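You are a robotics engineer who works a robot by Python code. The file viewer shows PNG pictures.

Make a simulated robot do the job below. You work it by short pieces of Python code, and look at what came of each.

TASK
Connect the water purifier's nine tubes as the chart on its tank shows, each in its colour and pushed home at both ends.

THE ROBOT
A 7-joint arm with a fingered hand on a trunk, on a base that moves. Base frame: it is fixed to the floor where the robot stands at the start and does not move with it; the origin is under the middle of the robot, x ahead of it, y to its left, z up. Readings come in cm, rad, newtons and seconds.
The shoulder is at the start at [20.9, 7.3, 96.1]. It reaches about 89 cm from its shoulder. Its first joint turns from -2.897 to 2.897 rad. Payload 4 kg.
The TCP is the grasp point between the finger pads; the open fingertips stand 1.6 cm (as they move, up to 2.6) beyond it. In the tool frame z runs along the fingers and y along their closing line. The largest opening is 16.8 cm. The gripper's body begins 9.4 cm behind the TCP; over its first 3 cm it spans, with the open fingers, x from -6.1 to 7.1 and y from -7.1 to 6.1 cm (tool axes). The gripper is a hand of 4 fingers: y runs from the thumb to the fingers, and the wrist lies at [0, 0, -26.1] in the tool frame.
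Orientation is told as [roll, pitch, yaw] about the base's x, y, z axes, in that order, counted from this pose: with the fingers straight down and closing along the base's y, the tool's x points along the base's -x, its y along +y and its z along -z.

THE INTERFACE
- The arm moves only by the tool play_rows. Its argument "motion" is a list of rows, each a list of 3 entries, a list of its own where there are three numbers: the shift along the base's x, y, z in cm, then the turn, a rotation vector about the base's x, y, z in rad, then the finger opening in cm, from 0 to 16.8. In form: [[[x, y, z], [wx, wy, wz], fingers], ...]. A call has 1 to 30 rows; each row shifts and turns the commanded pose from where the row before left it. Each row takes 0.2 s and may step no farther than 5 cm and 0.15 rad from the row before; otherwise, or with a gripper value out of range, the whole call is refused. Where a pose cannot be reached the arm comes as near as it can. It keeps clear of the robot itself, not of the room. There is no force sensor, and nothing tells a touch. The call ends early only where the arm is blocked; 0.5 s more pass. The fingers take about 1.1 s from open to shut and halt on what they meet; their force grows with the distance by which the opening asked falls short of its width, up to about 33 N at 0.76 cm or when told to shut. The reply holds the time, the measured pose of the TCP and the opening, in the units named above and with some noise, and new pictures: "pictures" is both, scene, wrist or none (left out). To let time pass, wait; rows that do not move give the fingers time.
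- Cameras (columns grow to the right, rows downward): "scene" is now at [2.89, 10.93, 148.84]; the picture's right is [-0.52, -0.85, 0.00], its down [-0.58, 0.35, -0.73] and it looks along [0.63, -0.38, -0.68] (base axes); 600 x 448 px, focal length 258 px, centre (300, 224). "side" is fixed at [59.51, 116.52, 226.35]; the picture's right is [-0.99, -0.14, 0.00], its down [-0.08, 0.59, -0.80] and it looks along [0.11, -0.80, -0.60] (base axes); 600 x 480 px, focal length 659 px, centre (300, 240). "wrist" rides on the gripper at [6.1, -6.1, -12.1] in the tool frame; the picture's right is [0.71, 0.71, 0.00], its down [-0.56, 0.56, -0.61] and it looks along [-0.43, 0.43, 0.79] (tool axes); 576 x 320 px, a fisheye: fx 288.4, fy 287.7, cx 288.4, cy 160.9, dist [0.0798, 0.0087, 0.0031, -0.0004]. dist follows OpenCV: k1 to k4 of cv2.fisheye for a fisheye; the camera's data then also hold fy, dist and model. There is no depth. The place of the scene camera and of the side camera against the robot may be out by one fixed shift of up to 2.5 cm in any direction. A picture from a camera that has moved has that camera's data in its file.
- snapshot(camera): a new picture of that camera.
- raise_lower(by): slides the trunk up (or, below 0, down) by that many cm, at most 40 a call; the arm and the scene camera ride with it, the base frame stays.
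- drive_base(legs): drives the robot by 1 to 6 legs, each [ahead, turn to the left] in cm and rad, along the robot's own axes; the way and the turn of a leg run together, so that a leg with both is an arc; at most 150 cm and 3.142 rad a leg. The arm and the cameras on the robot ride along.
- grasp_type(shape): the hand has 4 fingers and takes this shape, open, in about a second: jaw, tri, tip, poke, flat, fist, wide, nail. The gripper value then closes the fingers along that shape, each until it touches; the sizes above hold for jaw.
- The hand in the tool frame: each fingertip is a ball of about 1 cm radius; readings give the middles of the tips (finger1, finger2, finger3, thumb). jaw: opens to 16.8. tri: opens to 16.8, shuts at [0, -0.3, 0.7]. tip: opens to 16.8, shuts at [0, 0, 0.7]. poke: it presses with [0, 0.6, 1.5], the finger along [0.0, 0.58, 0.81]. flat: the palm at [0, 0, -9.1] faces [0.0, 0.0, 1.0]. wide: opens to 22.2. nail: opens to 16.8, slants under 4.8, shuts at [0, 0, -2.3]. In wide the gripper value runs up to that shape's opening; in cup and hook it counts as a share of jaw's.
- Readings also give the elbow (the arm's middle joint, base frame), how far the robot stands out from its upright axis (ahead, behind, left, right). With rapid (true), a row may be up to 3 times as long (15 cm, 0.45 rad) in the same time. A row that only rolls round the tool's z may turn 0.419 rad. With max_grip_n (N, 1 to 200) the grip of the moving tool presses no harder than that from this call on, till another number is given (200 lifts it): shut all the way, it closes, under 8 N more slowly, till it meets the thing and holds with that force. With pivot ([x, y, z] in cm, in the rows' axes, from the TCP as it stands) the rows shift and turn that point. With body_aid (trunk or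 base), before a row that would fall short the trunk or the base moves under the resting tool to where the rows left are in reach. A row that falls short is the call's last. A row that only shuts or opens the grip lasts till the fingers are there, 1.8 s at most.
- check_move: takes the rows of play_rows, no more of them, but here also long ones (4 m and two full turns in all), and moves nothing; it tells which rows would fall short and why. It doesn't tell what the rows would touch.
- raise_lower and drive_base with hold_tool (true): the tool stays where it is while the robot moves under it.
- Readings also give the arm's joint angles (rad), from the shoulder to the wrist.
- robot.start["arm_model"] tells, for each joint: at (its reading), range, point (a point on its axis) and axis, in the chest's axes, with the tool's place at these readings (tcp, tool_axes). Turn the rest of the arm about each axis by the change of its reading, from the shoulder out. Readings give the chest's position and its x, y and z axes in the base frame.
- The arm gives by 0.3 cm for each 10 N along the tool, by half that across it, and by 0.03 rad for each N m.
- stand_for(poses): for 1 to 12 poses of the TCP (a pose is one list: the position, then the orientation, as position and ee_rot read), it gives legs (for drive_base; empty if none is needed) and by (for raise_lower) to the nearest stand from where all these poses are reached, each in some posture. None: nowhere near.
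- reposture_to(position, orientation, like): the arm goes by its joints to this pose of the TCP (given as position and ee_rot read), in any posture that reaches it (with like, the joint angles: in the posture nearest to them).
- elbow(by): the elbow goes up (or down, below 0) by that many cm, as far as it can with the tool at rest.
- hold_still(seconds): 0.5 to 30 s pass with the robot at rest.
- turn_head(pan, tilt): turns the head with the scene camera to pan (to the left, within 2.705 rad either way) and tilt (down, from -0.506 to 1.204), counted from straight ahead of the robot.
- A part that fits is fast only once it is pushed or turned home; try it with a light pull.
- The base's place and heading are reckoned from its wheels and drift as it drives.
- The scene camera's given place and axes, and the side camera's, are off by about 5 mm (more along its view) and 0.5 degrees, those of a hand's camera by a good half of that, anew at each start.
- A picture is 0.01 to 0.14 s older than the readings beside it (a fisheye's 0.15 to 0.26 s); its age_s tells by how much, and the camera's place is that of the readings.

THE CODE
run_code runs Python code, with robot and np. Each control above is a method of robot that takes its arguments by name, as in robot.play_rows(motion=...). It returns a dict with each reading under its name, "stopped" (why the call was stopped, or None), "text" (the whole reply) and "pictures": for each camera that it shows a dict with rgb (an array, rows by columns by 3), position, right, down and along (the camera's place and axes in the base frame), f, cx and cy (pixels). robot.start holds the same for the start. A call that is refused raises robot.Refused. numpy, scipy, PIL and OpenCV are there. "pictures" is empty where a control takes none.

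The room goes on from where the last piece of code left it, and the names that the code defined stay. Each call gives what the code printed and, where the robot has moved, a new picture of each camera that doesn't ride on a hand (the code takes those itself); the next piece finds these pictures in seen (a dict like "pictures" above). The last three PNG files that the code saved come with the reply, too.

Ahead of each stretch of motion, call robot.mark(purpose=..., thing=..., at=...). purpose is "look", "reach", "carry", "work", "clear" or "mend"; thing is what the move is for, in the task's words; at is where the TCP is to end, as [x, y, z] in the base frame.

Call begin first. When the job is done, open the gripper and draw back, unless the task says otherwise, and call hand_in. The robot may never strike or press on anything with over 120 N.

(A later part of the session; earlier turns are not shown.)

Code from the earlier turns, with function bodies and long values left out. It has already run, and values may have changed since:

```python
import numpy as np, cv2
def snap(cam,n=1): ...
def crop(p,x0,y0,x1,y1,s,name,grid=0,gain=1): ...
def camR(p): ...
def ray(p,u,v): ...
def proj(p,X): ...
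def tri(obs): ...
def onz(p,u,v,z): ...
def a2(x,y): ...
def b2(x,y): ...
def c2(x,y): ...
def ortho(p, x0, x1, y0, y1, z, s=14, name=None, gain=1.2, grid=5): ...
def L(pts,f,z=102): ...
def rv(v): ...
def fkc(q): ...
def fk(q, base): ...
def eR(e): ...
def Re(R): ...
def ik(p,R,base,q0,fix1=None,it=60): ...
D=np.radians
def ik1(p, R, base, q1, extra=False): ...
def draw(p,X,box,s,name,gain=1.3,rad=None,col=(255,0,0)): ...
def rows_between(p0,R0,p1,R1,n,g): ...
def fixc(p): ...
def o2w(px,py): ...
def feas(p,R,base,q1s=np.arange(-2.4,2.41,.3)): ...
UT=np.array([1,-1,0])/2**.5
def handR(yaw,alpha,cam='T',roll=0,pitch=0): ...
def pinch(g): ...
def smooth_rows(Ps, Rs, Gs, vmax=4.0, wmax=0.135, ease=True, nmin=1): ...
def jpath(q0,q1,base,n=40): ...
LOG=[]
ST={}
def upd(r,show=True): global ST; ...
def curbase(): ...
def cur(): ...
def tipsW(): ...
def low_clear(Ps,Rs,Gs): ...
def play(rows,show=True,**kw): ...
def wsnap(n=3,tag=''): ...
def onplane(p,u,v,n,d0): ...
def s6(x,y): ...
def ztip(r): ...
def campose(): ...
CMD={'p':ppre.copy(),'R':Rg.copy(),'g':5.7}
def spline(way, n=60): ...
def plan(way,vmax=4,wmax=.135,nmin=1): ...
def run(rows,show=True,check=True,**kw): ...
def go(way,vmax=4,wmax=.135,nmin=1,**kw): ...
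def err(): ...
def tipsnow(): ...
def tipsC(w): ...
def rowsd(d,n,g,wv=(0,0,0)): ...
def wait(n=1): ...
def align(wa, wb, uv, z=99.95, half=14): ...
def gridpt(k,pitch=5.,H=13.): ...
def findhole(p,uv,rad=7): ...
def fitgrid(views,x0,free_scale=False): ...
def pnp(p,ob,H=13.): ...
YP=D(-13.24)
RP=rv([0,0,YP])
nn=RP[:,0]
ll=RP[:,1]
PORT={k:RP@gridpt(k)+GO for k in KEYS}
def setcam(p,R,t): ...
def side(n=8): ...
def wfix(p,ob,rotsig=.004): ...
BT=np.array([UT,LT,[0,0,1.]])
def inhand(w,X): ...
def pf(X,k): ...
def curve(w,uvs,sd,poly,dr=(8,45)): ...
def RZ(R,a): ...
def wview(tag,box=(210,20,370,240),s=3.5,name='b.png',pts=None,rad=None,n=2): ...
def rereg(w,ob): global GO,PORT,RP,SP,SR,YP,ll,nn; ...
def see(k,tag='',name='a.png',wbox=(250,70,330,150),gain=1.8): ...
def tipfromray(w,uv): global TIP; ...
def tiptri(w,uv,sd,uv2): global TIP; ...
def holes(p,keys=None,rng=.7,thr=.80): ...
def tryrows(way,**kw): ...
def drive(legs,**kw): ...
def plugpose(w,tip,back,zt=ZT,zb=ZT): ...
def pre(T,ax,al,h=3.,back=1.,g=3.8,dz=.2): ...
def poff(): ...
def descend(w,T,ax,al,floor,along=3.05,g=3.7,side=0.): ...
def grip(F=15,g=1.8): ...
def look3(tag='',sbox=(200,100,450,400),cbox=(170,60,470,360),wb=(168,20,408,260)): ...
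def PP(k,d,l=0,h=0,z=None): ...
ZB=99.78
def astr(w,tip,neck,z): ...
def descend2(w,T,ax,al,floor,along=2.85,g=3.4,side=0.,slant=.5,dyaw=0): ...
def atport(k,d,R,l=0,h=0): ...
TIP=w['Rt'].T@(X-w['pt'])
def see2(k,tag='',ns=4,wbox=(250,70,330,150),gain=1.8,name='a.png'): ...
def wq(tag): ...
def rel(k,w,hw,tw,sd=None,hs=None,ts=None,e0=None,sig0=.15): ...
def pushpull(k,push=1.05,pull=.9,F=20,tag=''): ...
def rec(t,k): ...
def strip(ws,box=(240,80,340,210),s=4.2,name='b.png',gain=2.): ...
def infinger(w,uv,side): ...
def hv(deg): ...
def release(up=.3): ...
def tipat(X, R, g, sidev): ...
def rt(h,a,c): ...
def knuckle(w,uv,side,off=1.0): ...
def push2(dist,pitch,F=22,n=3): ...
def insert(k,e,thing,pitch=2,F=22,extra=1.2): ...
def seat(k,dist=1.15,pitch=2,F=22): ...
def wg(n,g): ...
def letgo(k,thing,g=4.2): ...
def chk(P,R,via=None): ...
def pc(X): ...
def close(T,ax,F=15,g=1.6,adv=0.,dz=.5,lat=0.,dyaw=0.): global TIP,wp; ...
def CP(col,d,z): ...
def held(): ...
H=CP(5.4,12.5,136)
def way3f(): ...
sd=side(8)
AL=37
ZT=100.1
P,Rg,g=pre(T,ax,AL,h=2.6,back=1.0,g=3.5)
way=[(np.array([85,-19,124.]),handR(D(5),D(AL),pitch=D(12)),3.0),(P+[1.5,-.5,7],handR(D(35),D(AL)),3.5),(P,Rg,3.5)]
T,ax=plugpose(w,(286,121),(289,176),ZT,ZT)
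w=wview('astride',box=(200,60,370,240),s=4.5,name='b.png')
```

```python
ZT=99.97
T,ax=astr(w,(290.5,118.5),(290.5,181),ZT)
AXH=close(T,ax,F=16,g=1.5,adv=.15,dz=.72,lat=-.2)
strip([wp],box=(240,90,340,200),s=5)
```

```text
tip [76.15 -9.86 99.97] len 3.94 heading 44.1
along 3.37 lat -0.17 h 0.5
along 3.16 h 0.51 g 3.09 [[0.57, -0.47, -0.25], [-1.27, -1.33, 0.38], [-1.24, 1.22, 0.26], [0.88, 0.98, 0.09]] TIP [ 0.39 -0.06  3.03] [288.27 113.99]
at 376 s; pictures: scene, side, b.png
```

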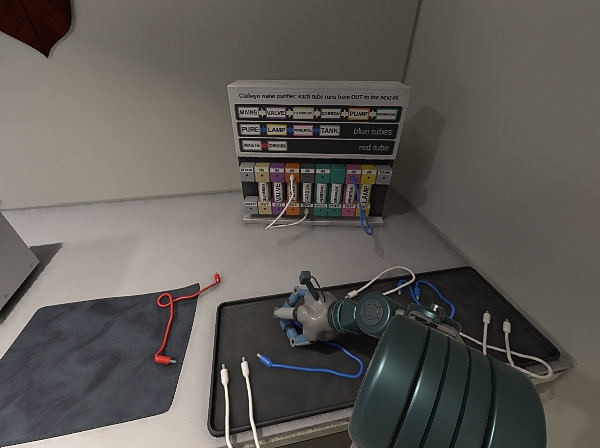

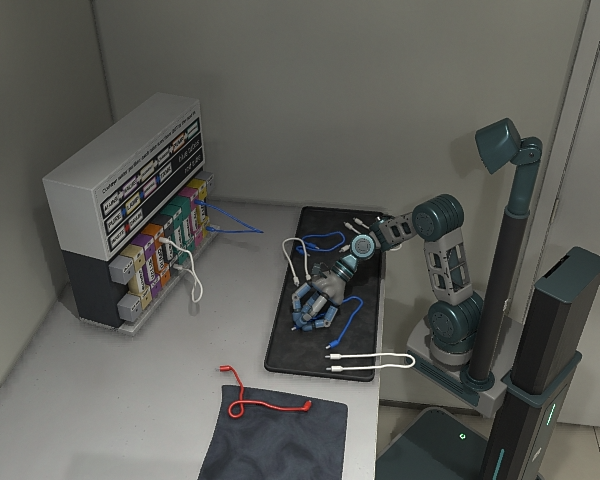

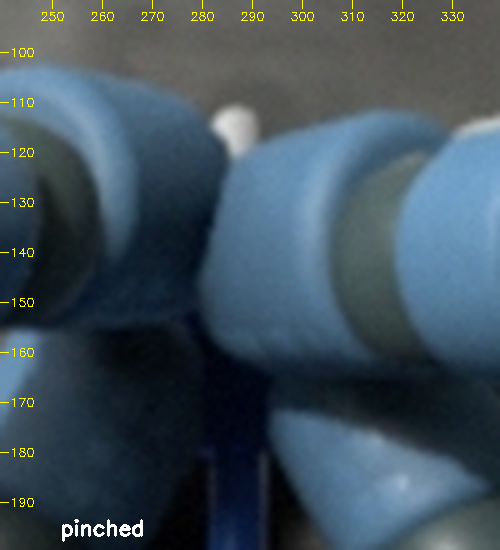

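```python
tipfromray(wp,(286.7,115)); g=CMD['g']; p0=CMD['p'].copy()
RH=handR(D(-36),D(AL),pitch=D(24))
robot.mark(purpose='carry',thing='blue tube (MINERAL OUT to TANK)',at=list(H))
way1=[(p0+[0.2,0.2,3],handR(D(43),D(AL)),g),(p0+[5,-3,18],handR(D(29),D(AL),pitch=D(6)),g),(p0+[14,-10,34],handR(D(-2),D(AL),pitch=D(19)),g),(H,RH,g)]
def soft(rows):
    last=rows[-1]; return rows[:-1]+[[[x*f for x in last[0]],[x*f for x in last[1]],last[2]] for f in (.65,.35)]
r=run(soft(plan(way1,4.2)),show=False); held(); w=wq('hang'); strip([wp,w],box=(240,90,340,200),s=4)
```

```text
t 380.3 d 1.8 g 2.11
at 380 s; pictures: scene, side, b.png
```

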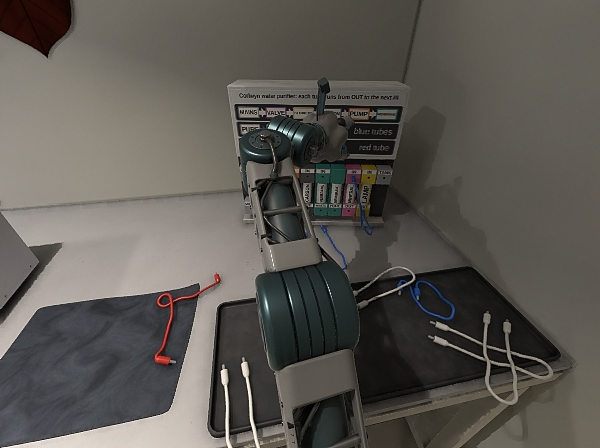

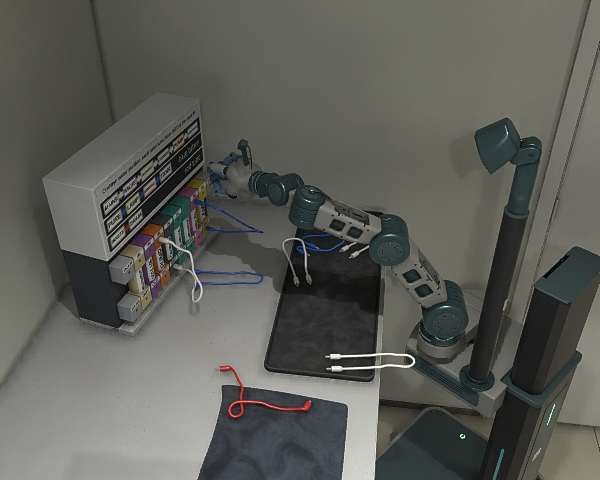

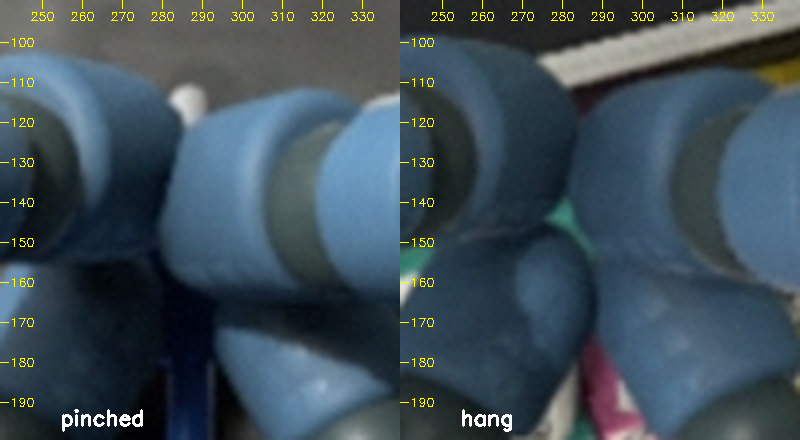

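```python
sd=side(10); ortho(sd,82,116,-45,-10,ZB,26,'a.png',grid=2)
w=wsnap(2,'look'); crop(w,100,100,480,320,3.4,'b.png',20,1.5)
sc=snap('scene',3); crop(sc,260,190,380,290,8,'c.png',10,1.3)
```

```text
at 380 s; pictures: a.png, b.png, c.png
```

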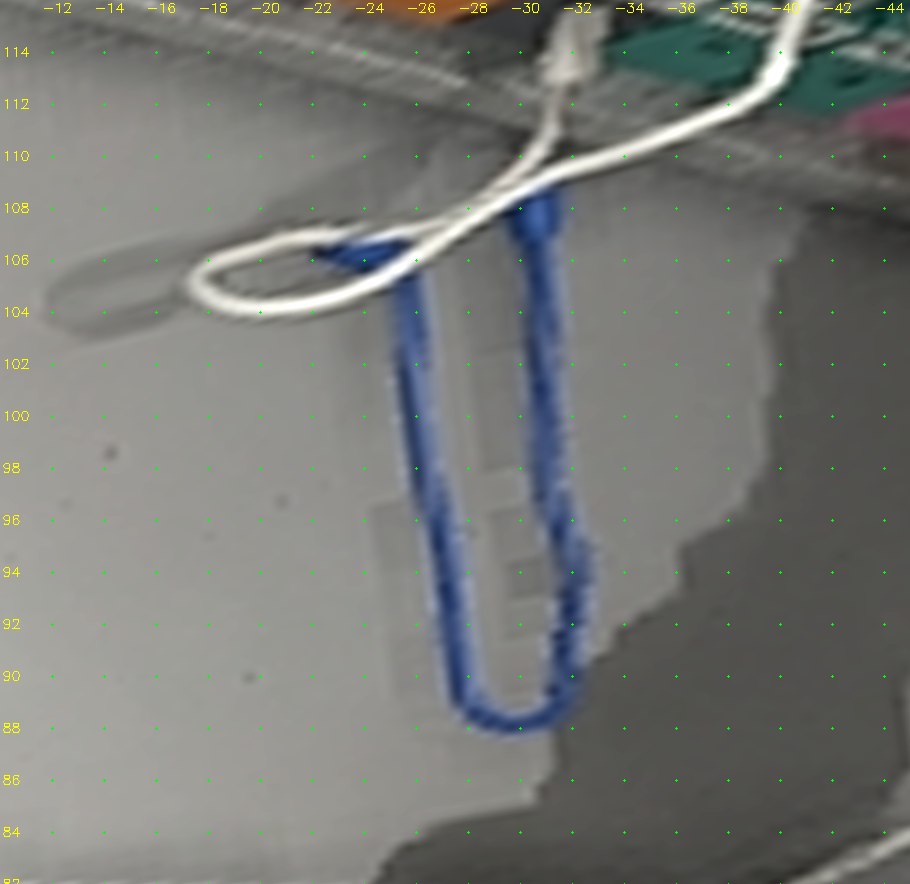

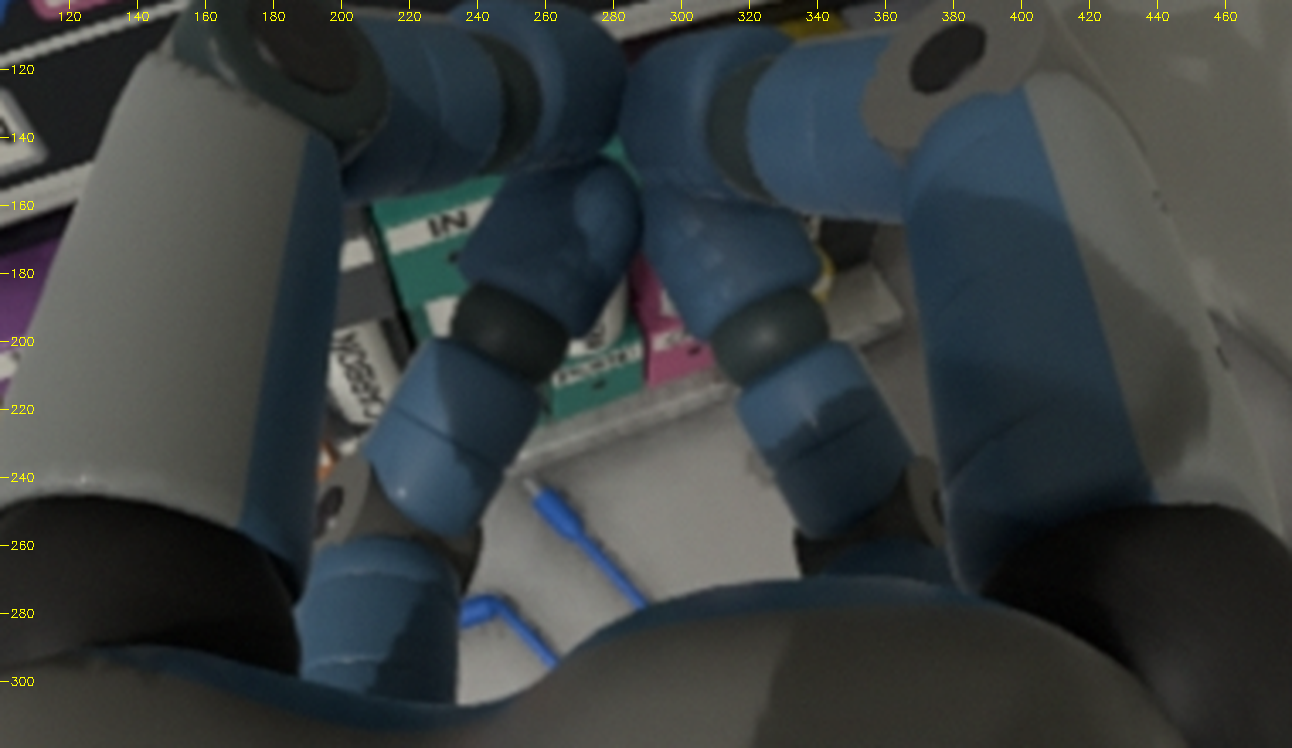

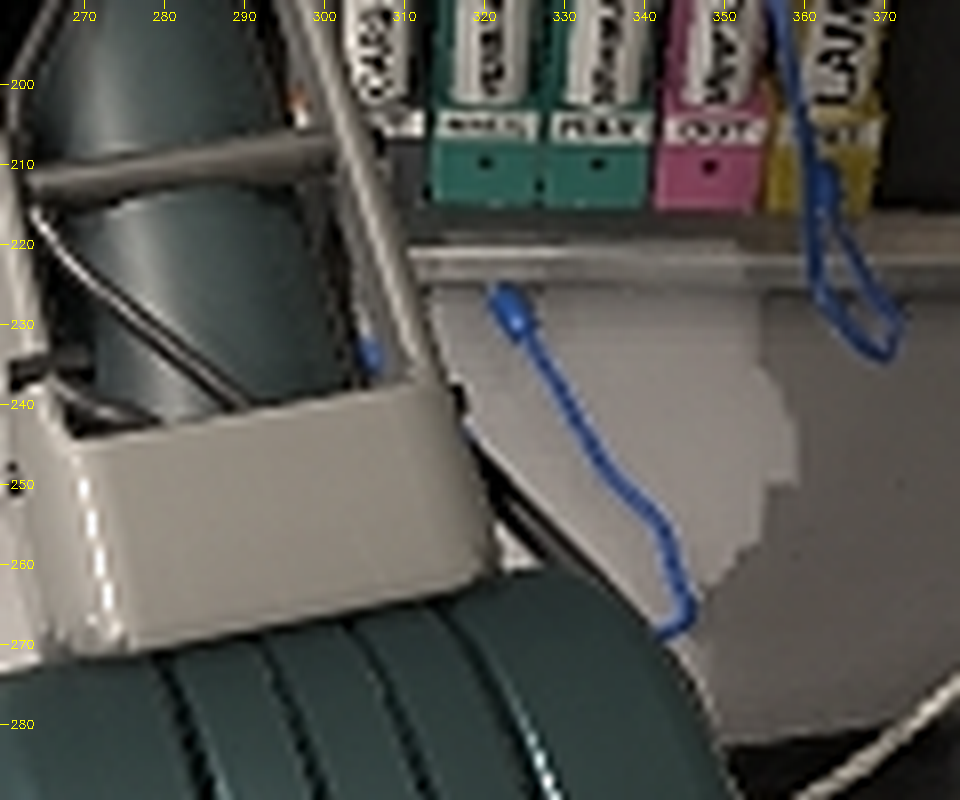

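```python
T,ax=plugpose(w,(255,242.5),(270,258),ZB,ZB); print(pc(T))
AL=40; T=np.array([110.2,-30.05,ZB]); ax=hv(6)
P,Rg,g=pre(T,ax,AL,h=2.3,back=1.8,g=3.5)
way=[(CP(5.0,11,120),handR(D(-8),D(AL),pitch=D(8)),3.2),(P+[-1.5,0,4],handR(D(4),D(AL)),3.5),(P,Rg,3.5)]
print(tryrows(way),pc(P))
robot.mark(purpose='mend',thing='blue tube: take up its plug again',at=list(P))
r=go(way,vmax=3.6); run(wait(2),show=False)
w=wview('over',box=(170,40,370,240),s=4.5,name='b.png',pts=[T])
```

```text
tip [110.47 -30.38  99.78] len 3.94 heading 7.8
[[ 5.1  0.8 99.8]]
(10, 'every row is in reach') [[  5.4   5.2 103.9]]
t 383.1 p [106.05, -30.74, 103.79] e [-0.699, 0.574, 2.245] g 3.45 q [-1.262, 1.049, 0.791, 1.11, -0.435, 0.408, 2.176] chest [22.11, -21.43, 110.38]
at 384 s; pictures: scene, side, b.png
```

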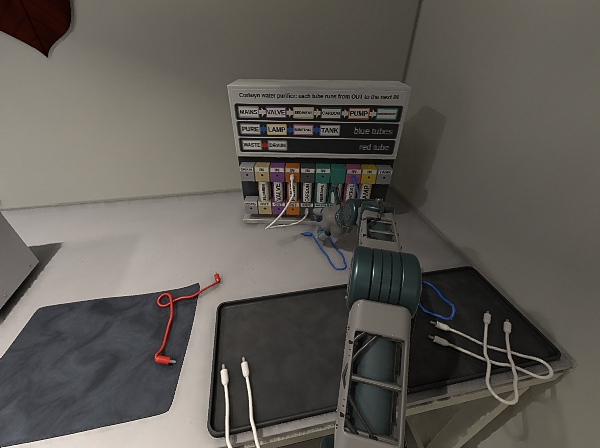

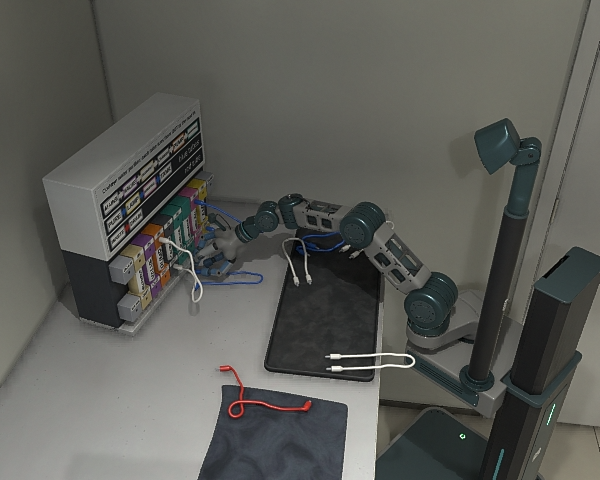

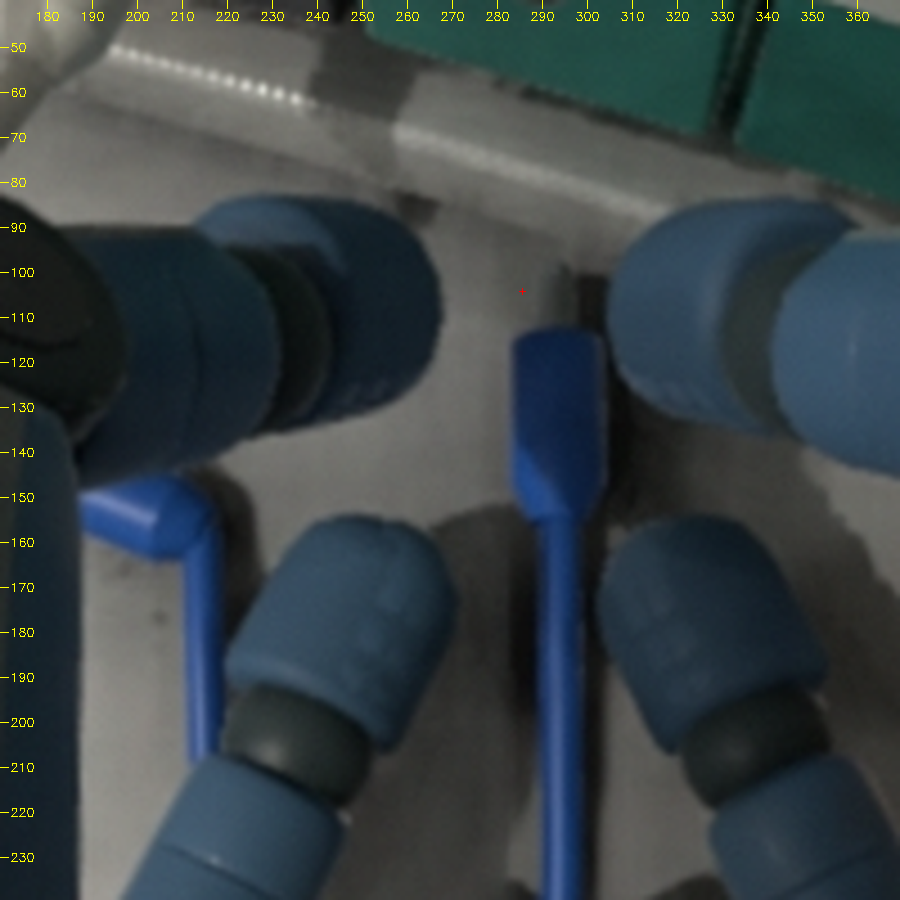

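```python
T,ax=plugpose(w,(292.5,100.5),(294,155),ZB,ZB); AL=40
r=descend2(w,T,ax,AL,99.05,along=3.2,g=3.4,slant=.6)
run(wait(1),show=False)
w=wview('astride',box=(170,60,370,240),s=4.5,name='b.png'); print(tipsC(w),np.array(ST['fingertips'])@BT.T)
```

```text
tip [110.53 -30.5   99.78] len 3.89 heading 7.1
[[109.69 -32.6  102.87]
 [107.33 -32.74  99.95]
 [106.88 -29.14  99.99]
 [109.31 -28.9  102.7 ]] [[ 1.87 -1.9   0.57]
 [-1.87 -1.75  0.64]
 [-1.85  1.89  0.62]
 [ 1.8   1.82  0.74]]
at 385 s; pictures: scene, side, b.png
```

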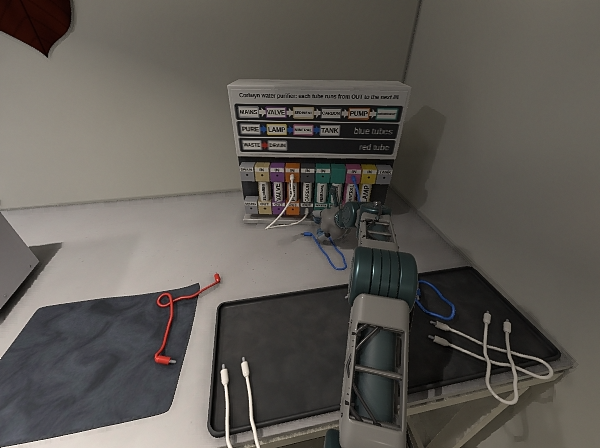

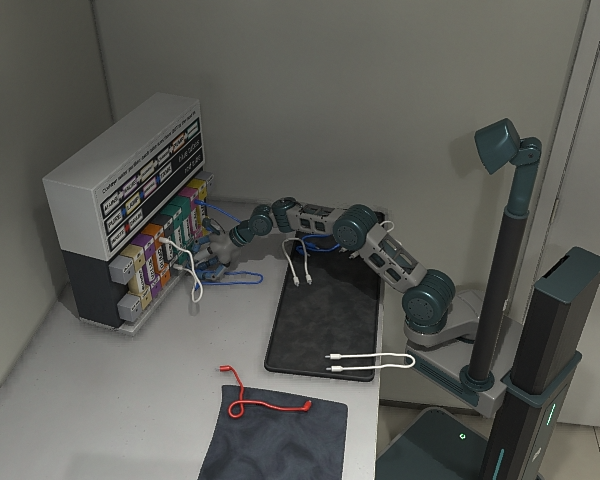

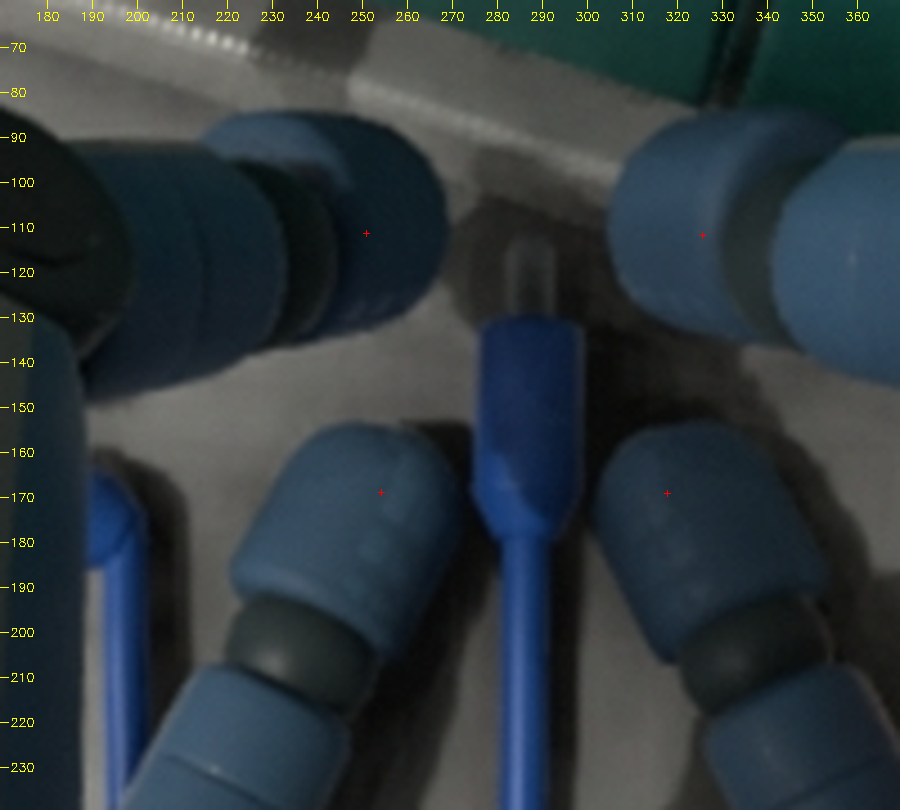

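```python
T,ax=astr(w,(287.5,116),(286.5,179),ZB)
AXH=close(T,ax,F=15,g=1.5,adv=.14,dz=.45)
f=np.array(ST['fingertips'])@BT.T; ok=np.hypot(*f[0,:2])<1.25
g=CMD['g']; p0=CMD['p'].copy()
if ok:
    robot.mark(purpose='carry',thing='blue tube: draw it back to straighten its free plug',at=list(p0-9*ax+[0,0,1.3]))
    r=go([(p0-1.0*ax+[0,0,1.1],CMD['R'],g),(p0-9*ax+[0,0,1.4],CMD['R'],g)],vmax=2.0,show=False); held()
w=wq('back'); strip([wp,w],box=(180,90,340,220),s=4)
sd=side(2); ortho(sd,76,112,-45,-10,ZB,24,'a.png',grid=2)
```

```text
tip [110.39 -30.61  99.78] len 3.84 heading 6.4
along 3.3 lat -0.04 h 0.19
along 2.83 h 0.29 g 2.93 [[0.57, -0.57, -0.13], [-1.21, -1.29, 0.4], [-1.24, 1.27, 0.37], [0.93, 0.96, 0.12]] TIP [ 0.37 -0.05  2.74] [288.09 116.7 ]
t 387.9 d 2.57 g 2.9
at 389 s; pictures: scene, side, b.png, a.png
```

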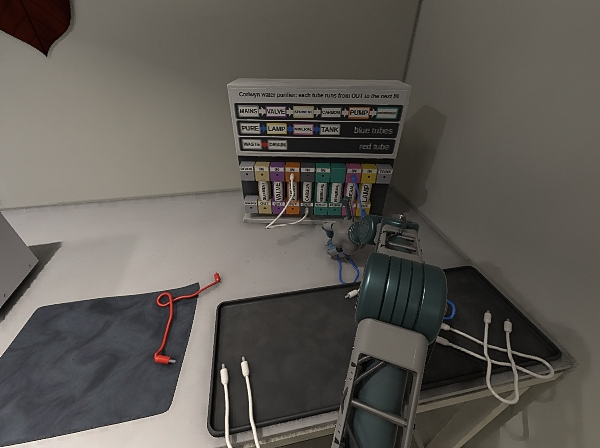

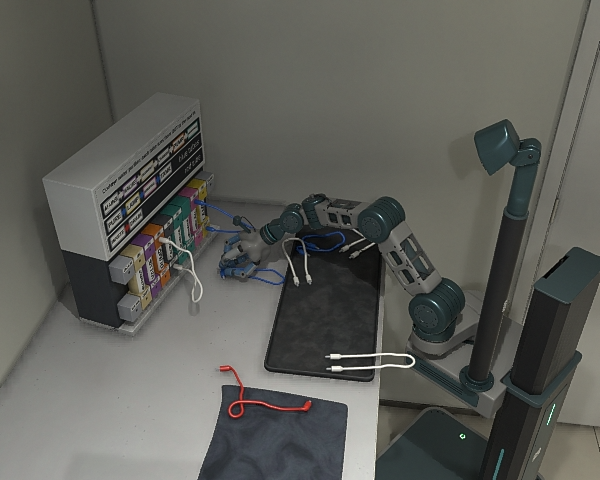

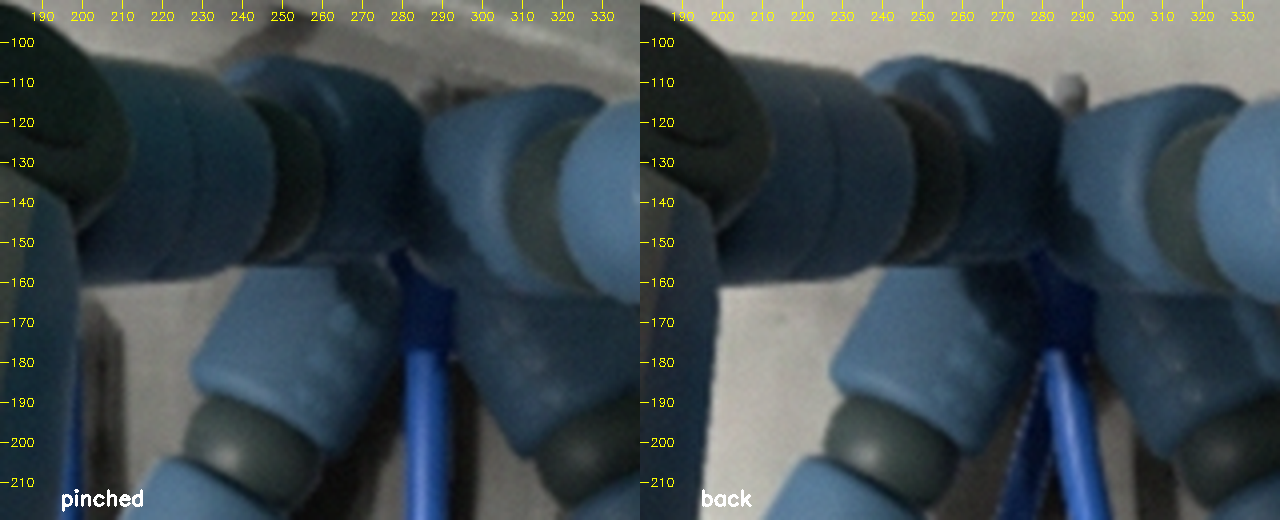

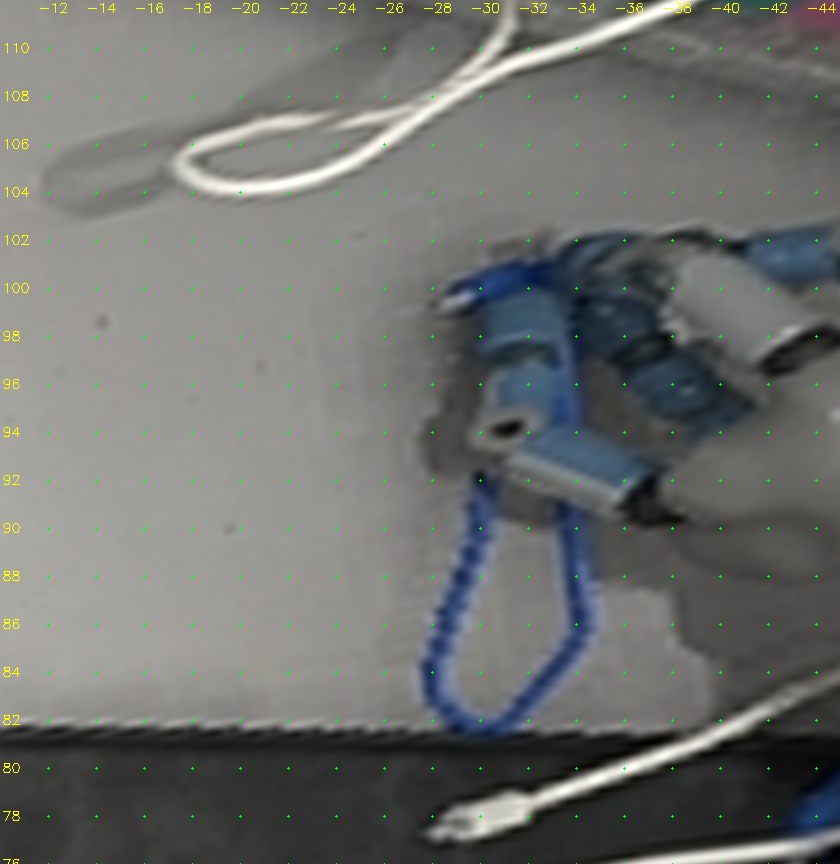

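```python
tipfromray(w,(287.3,112)); 
# keep the tip 0.3 under the pinch line
def tipfix(w,uv,al,h=.3):
    global TIP
    f=np.array(ST['fingertips']); m=(f[1]+f[2])/2; up=np.cos(D(al))*UT-np.sin(D(al))*np.array([0,0,1.])
    o,d=ray(w,*uv); o=w['Rt'].T@(o-w['pt']); d=w['Rt'].T@d; TIP=o+d*((m-o)@up-h)/(d@up); print('TIP',(BT@TIP).round(2))
tipfix(w,(287.3,112),AL)
k='b7'; Rp=handR(YP,D(AL),roll=D(-50)); p0=CMD['p'].copy()
robot.mark(purpose='carry',thing='blue tube into MINERAL OUT',at=list(atport(k,-1,Rp)))
way=[(p0+[1,0,3.2],handR(D(2),D(AL),roll=D(-10)),g),(atport(k,5,Rp,l=3,h=.3),handR(D(-9),D(AL),roll=D(-42)),g),(atport(k,2.2,Rp,l=.3),Rp,g),(atport(k,.85,Rp),Rp,g)]
r=run(plan(way,2.6)+wait(2),show=False); held()
w,sd=see2(k,'near '+k,wbox=(240,80,340,190),ns=2)
crop(sd,170,190,300,300,8,'b.png',10,1.3)
```

```text
TIP [0.56 0.   2.98]
t 391.8 d 2.3 g 2.36
near b7 ['b5', 'b6', 'b7'] res 0.16 tip [-0.83  0.09  0.12] off cmd [0.02 0.08 0.13] chest [ 0.02 -0.11 -0.03] g 2.36 [[0.62, -0.54, 0.07], [-1.24, -1.15, 0.54], [-1.13, 1.15, 0.42], [0.88, 0.81, 0.28]]
at 393 s; pictures: scene, side, a.png, b.png
```

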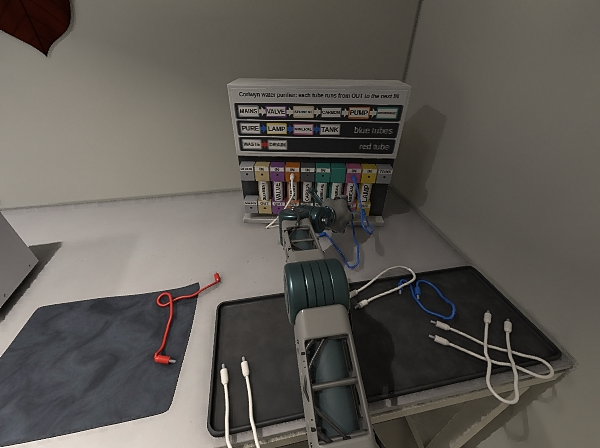

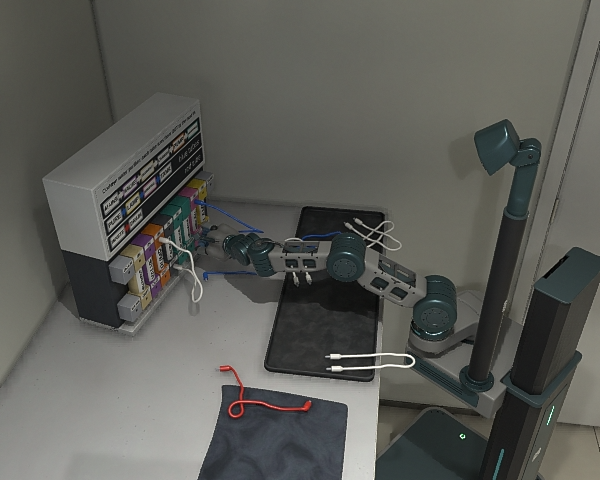

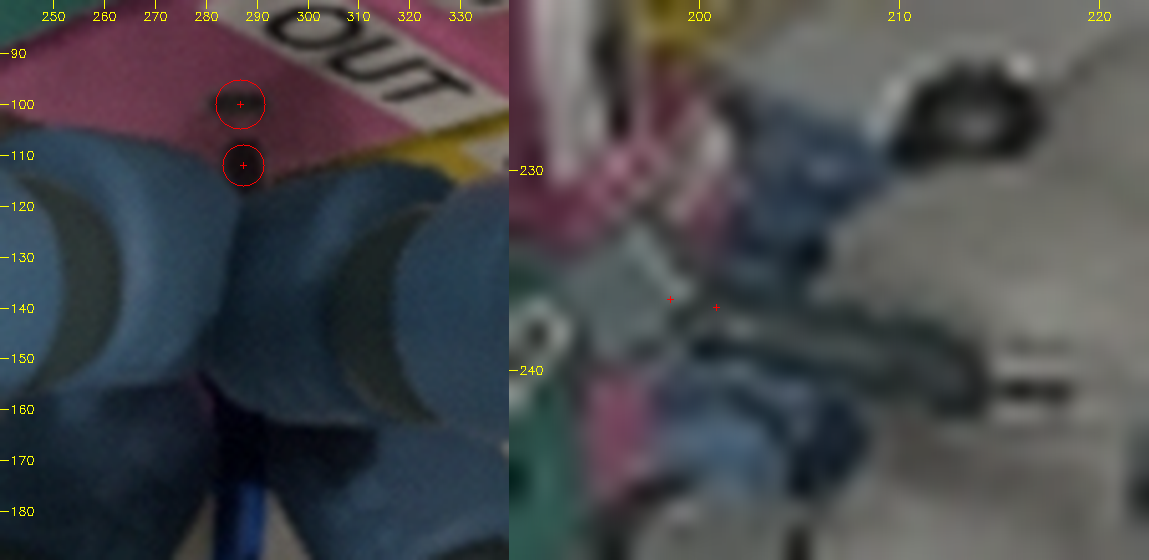

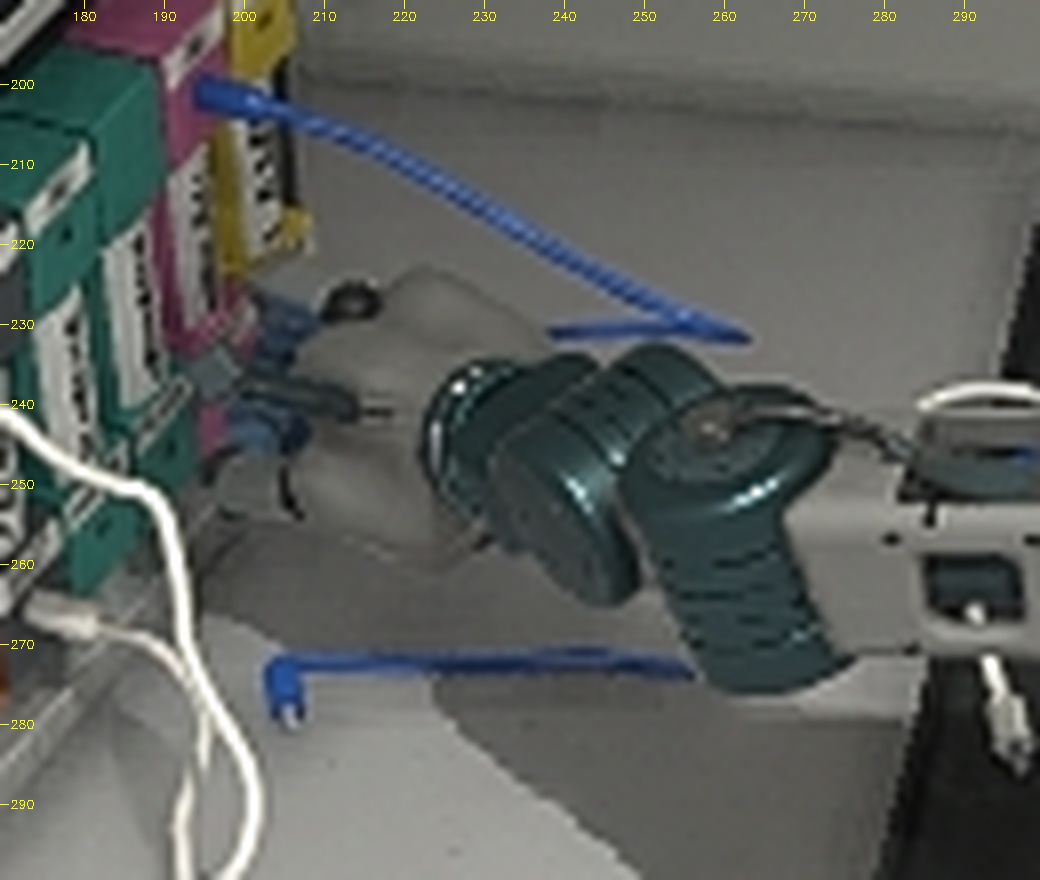

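```python
tipfix(w,(287,111),AL,h=.52)
def relw(k,w,hw):
    # offset of TIP from the hole, with the hole's picture position hw as seen
    X=w['pt']+w['Rt']@TIP; o,d=ray(w,*hw); Pk=PORT[k]; Hh=o+d*((Pk-o)@d); e=RP.T@(X-Hh); print('e',e.round(2)); return e
e=relw(k,w,(286.3,99.8))
w1=insert(k,e,'push blue plug home in MINERAL OUT')
strip([w,w1])
```

```text
TIP [0.47 0.02 3.26]
e [-0.68 -0.11 -0.04]
in tip [ 0.63 -0.22 -0.19] off [ 0.08 -0.15 -0.05] chest [ 0.03 -0.12 -0.03] g 1.73 [[0.93, -0.9, 0.37], [-0.95, -1.02, 0.54], [-0.87, 0.94, 0.52], [1.03, 1.07, 0.44]]
at 394 s; pictures: scene, side, b.png
```

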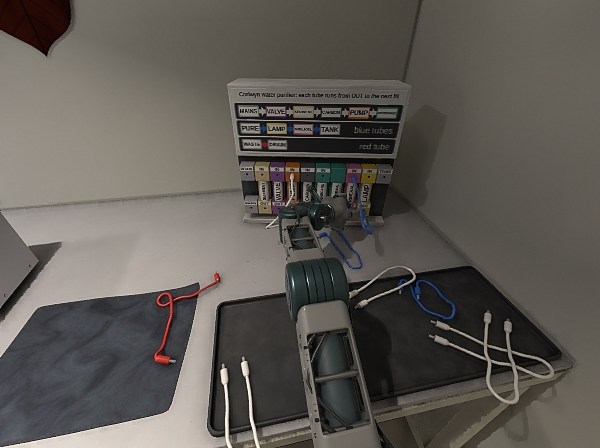

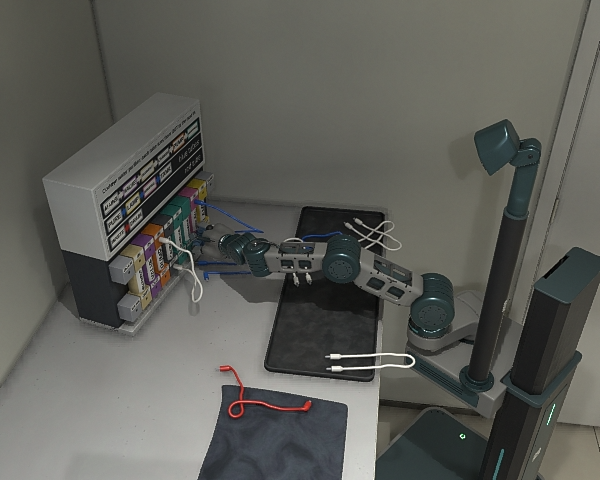

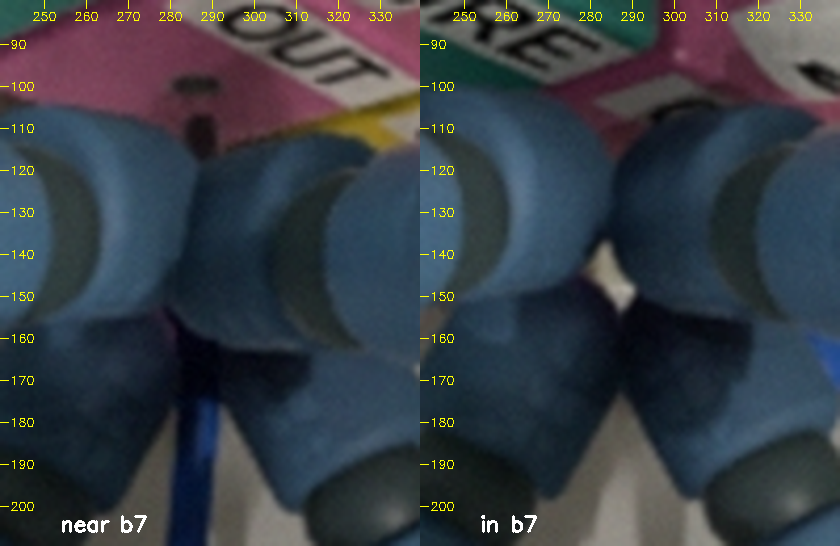

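```python
sd=side(10); ortho(sd,80,116,-50,-15,ZB,26,'a.png',grid=2)
w=wsnap(2,'look'); crop(w,100,60,500,320,3.2,'b.png',20,1.8)
sc=snap('scene',3); crop(sc,280,190,400,290,8,'c.png',10,1.3)
for r_ in LOG[-40:]:
    f=np.array(r_['fingertips'])@BT.T; print(r_['t'],r_['gripper_width'],round(np.linalg.norm(f[1]-f[2]),2),end=' | ')
```

```text
330.6 2.7 2.63 | 331.8 2.72 2.33 | 334.6 2.73 2.33 | 335.7 2.72 2.33 | 337.8 1.88 1.95 | 338.7 4.64 4.48 | 340.9 3.41 3.95 | 341.1 3.41 3.95 | 342.4 3.34 3.65 | 343.1 3.37 3.65 | 344.0 2.84 2.57 | 346.4 2.83 2.57 | 349.1 2.83 2.57 | 352.5 2.94 2.46 | 353.2 2.94 2.46 | 354.3 2.68 2.46 | 356.9 1.71 1.75 | 357.6 4.12 4.19 | 359.1 4.18 4.19 | 359.3 4.18 4.19 | 362.6 3.54 3.78 | 363.0 3.54 3.78 | 364.3 3.39 3.45 | 365.0 3.35 3.45 | 366.0 2.79 2.61 | 370.1 1.66 2.4 | 373.2 3.57 3.73 | 373.7 3.57 3.73 | 374.4 3.58 3.83 | 375.1 3.58 3.83 | 376.0 3.09 2.55 | 380.3 2.11 1.8 | 383.1 3.45 3.82 | 383.5 3.45 3.82 | 384.6 3.38 3.63 | 384.9 3.38 3.63 | 385.9 2.93 2.57 | 387.9 2.9 2.57 | 391.8 2.36 2.3 | 394.4 1.73 1.96 |
at 394 s; pictures: a.png, b.png, c.png
```

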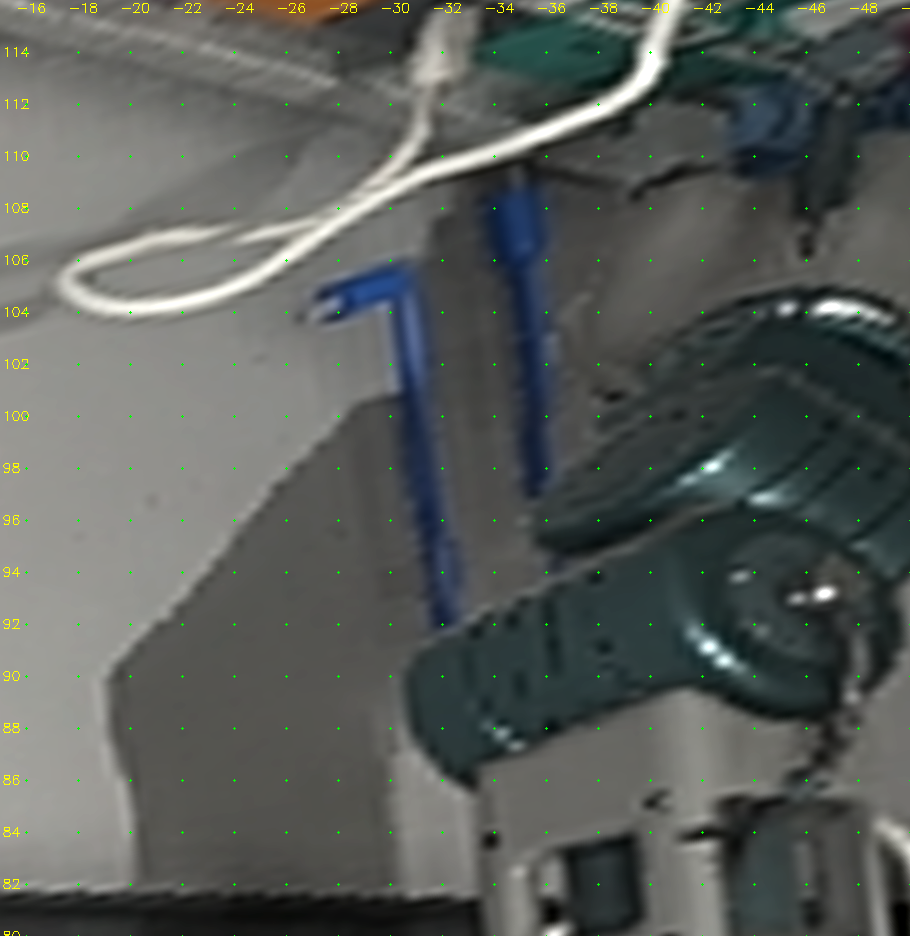

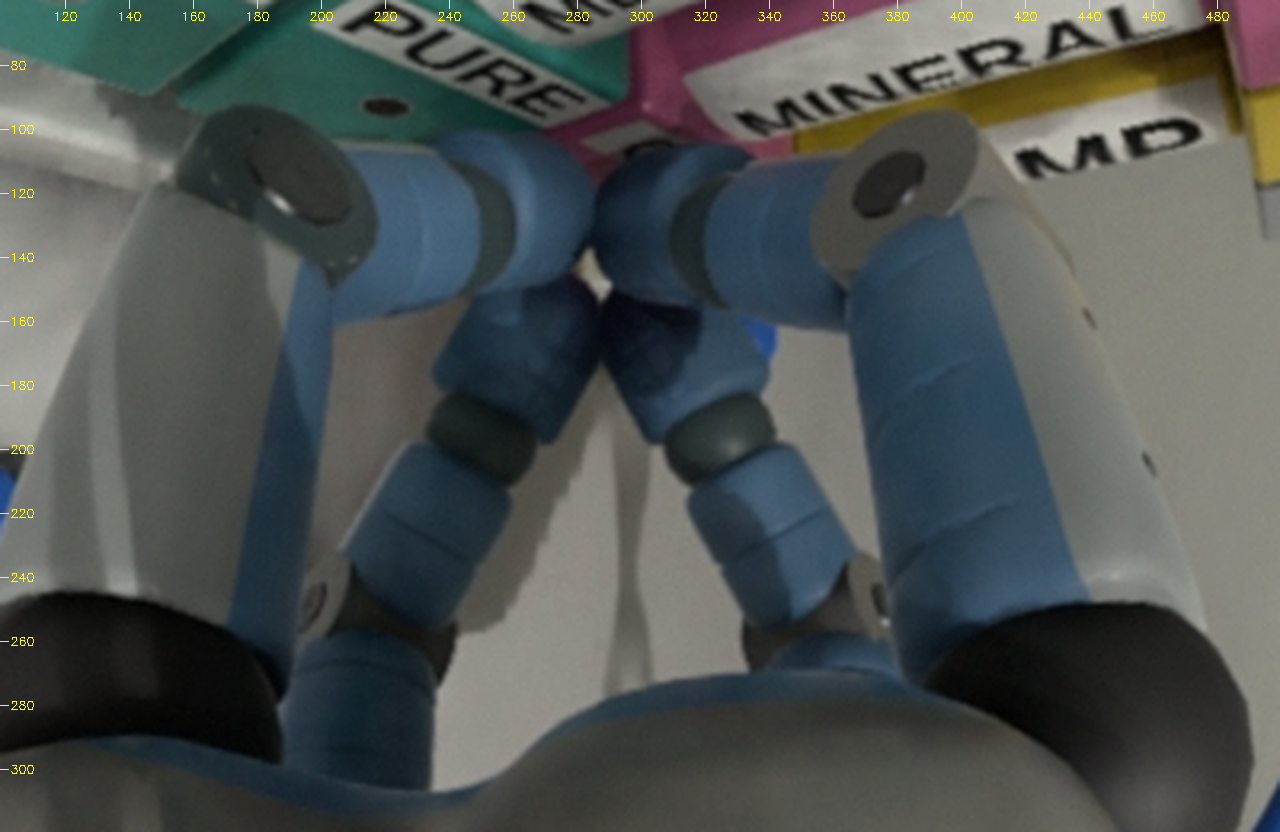

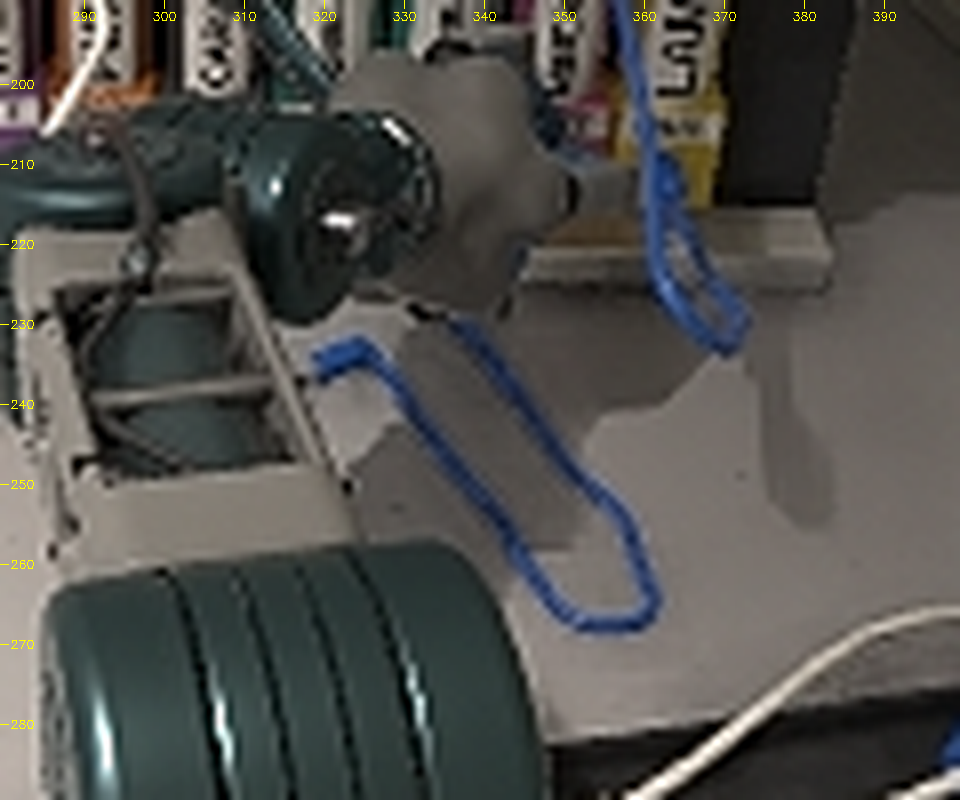

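```python
AL=40; T=np.array([109.6,-34.6,ZB]); ax=hv(3)
P,Rg,g=pre(T,ax,AL,h=2.2,back=1.8,g=3.4)
way=[(CMD['p']-1.5*nn+1.5*ll+[0,0,-.8],handR(D(-10),D(AL),roll=D(-40)),2.6),(P,Rg,3.4)]
print(tryrows(way),pc(P))
robot.mark(purpose='mend',thing='blue tube: take up its plug again',at=list(P))
r=go(way,vmax=2); run(wait(2),show=False)
w=wview('over',box=(170,40,370,240),s=4.5,name='b.png',pts=[T])
```

```text
(8, 'every row is in reach') [[  6.3   4.8 103.8]]
t 396.5 p [105.2, -35.05, 103.97] e [-0.697, 0.569, 2.199] g 3.45 q [-1.216, 1.066, 0.789, 1.108, -0.449, 0.414, 2.175] chest [21.98, -21.39, 110.32]
at 397 s; pictures: scene, side, b.png
```

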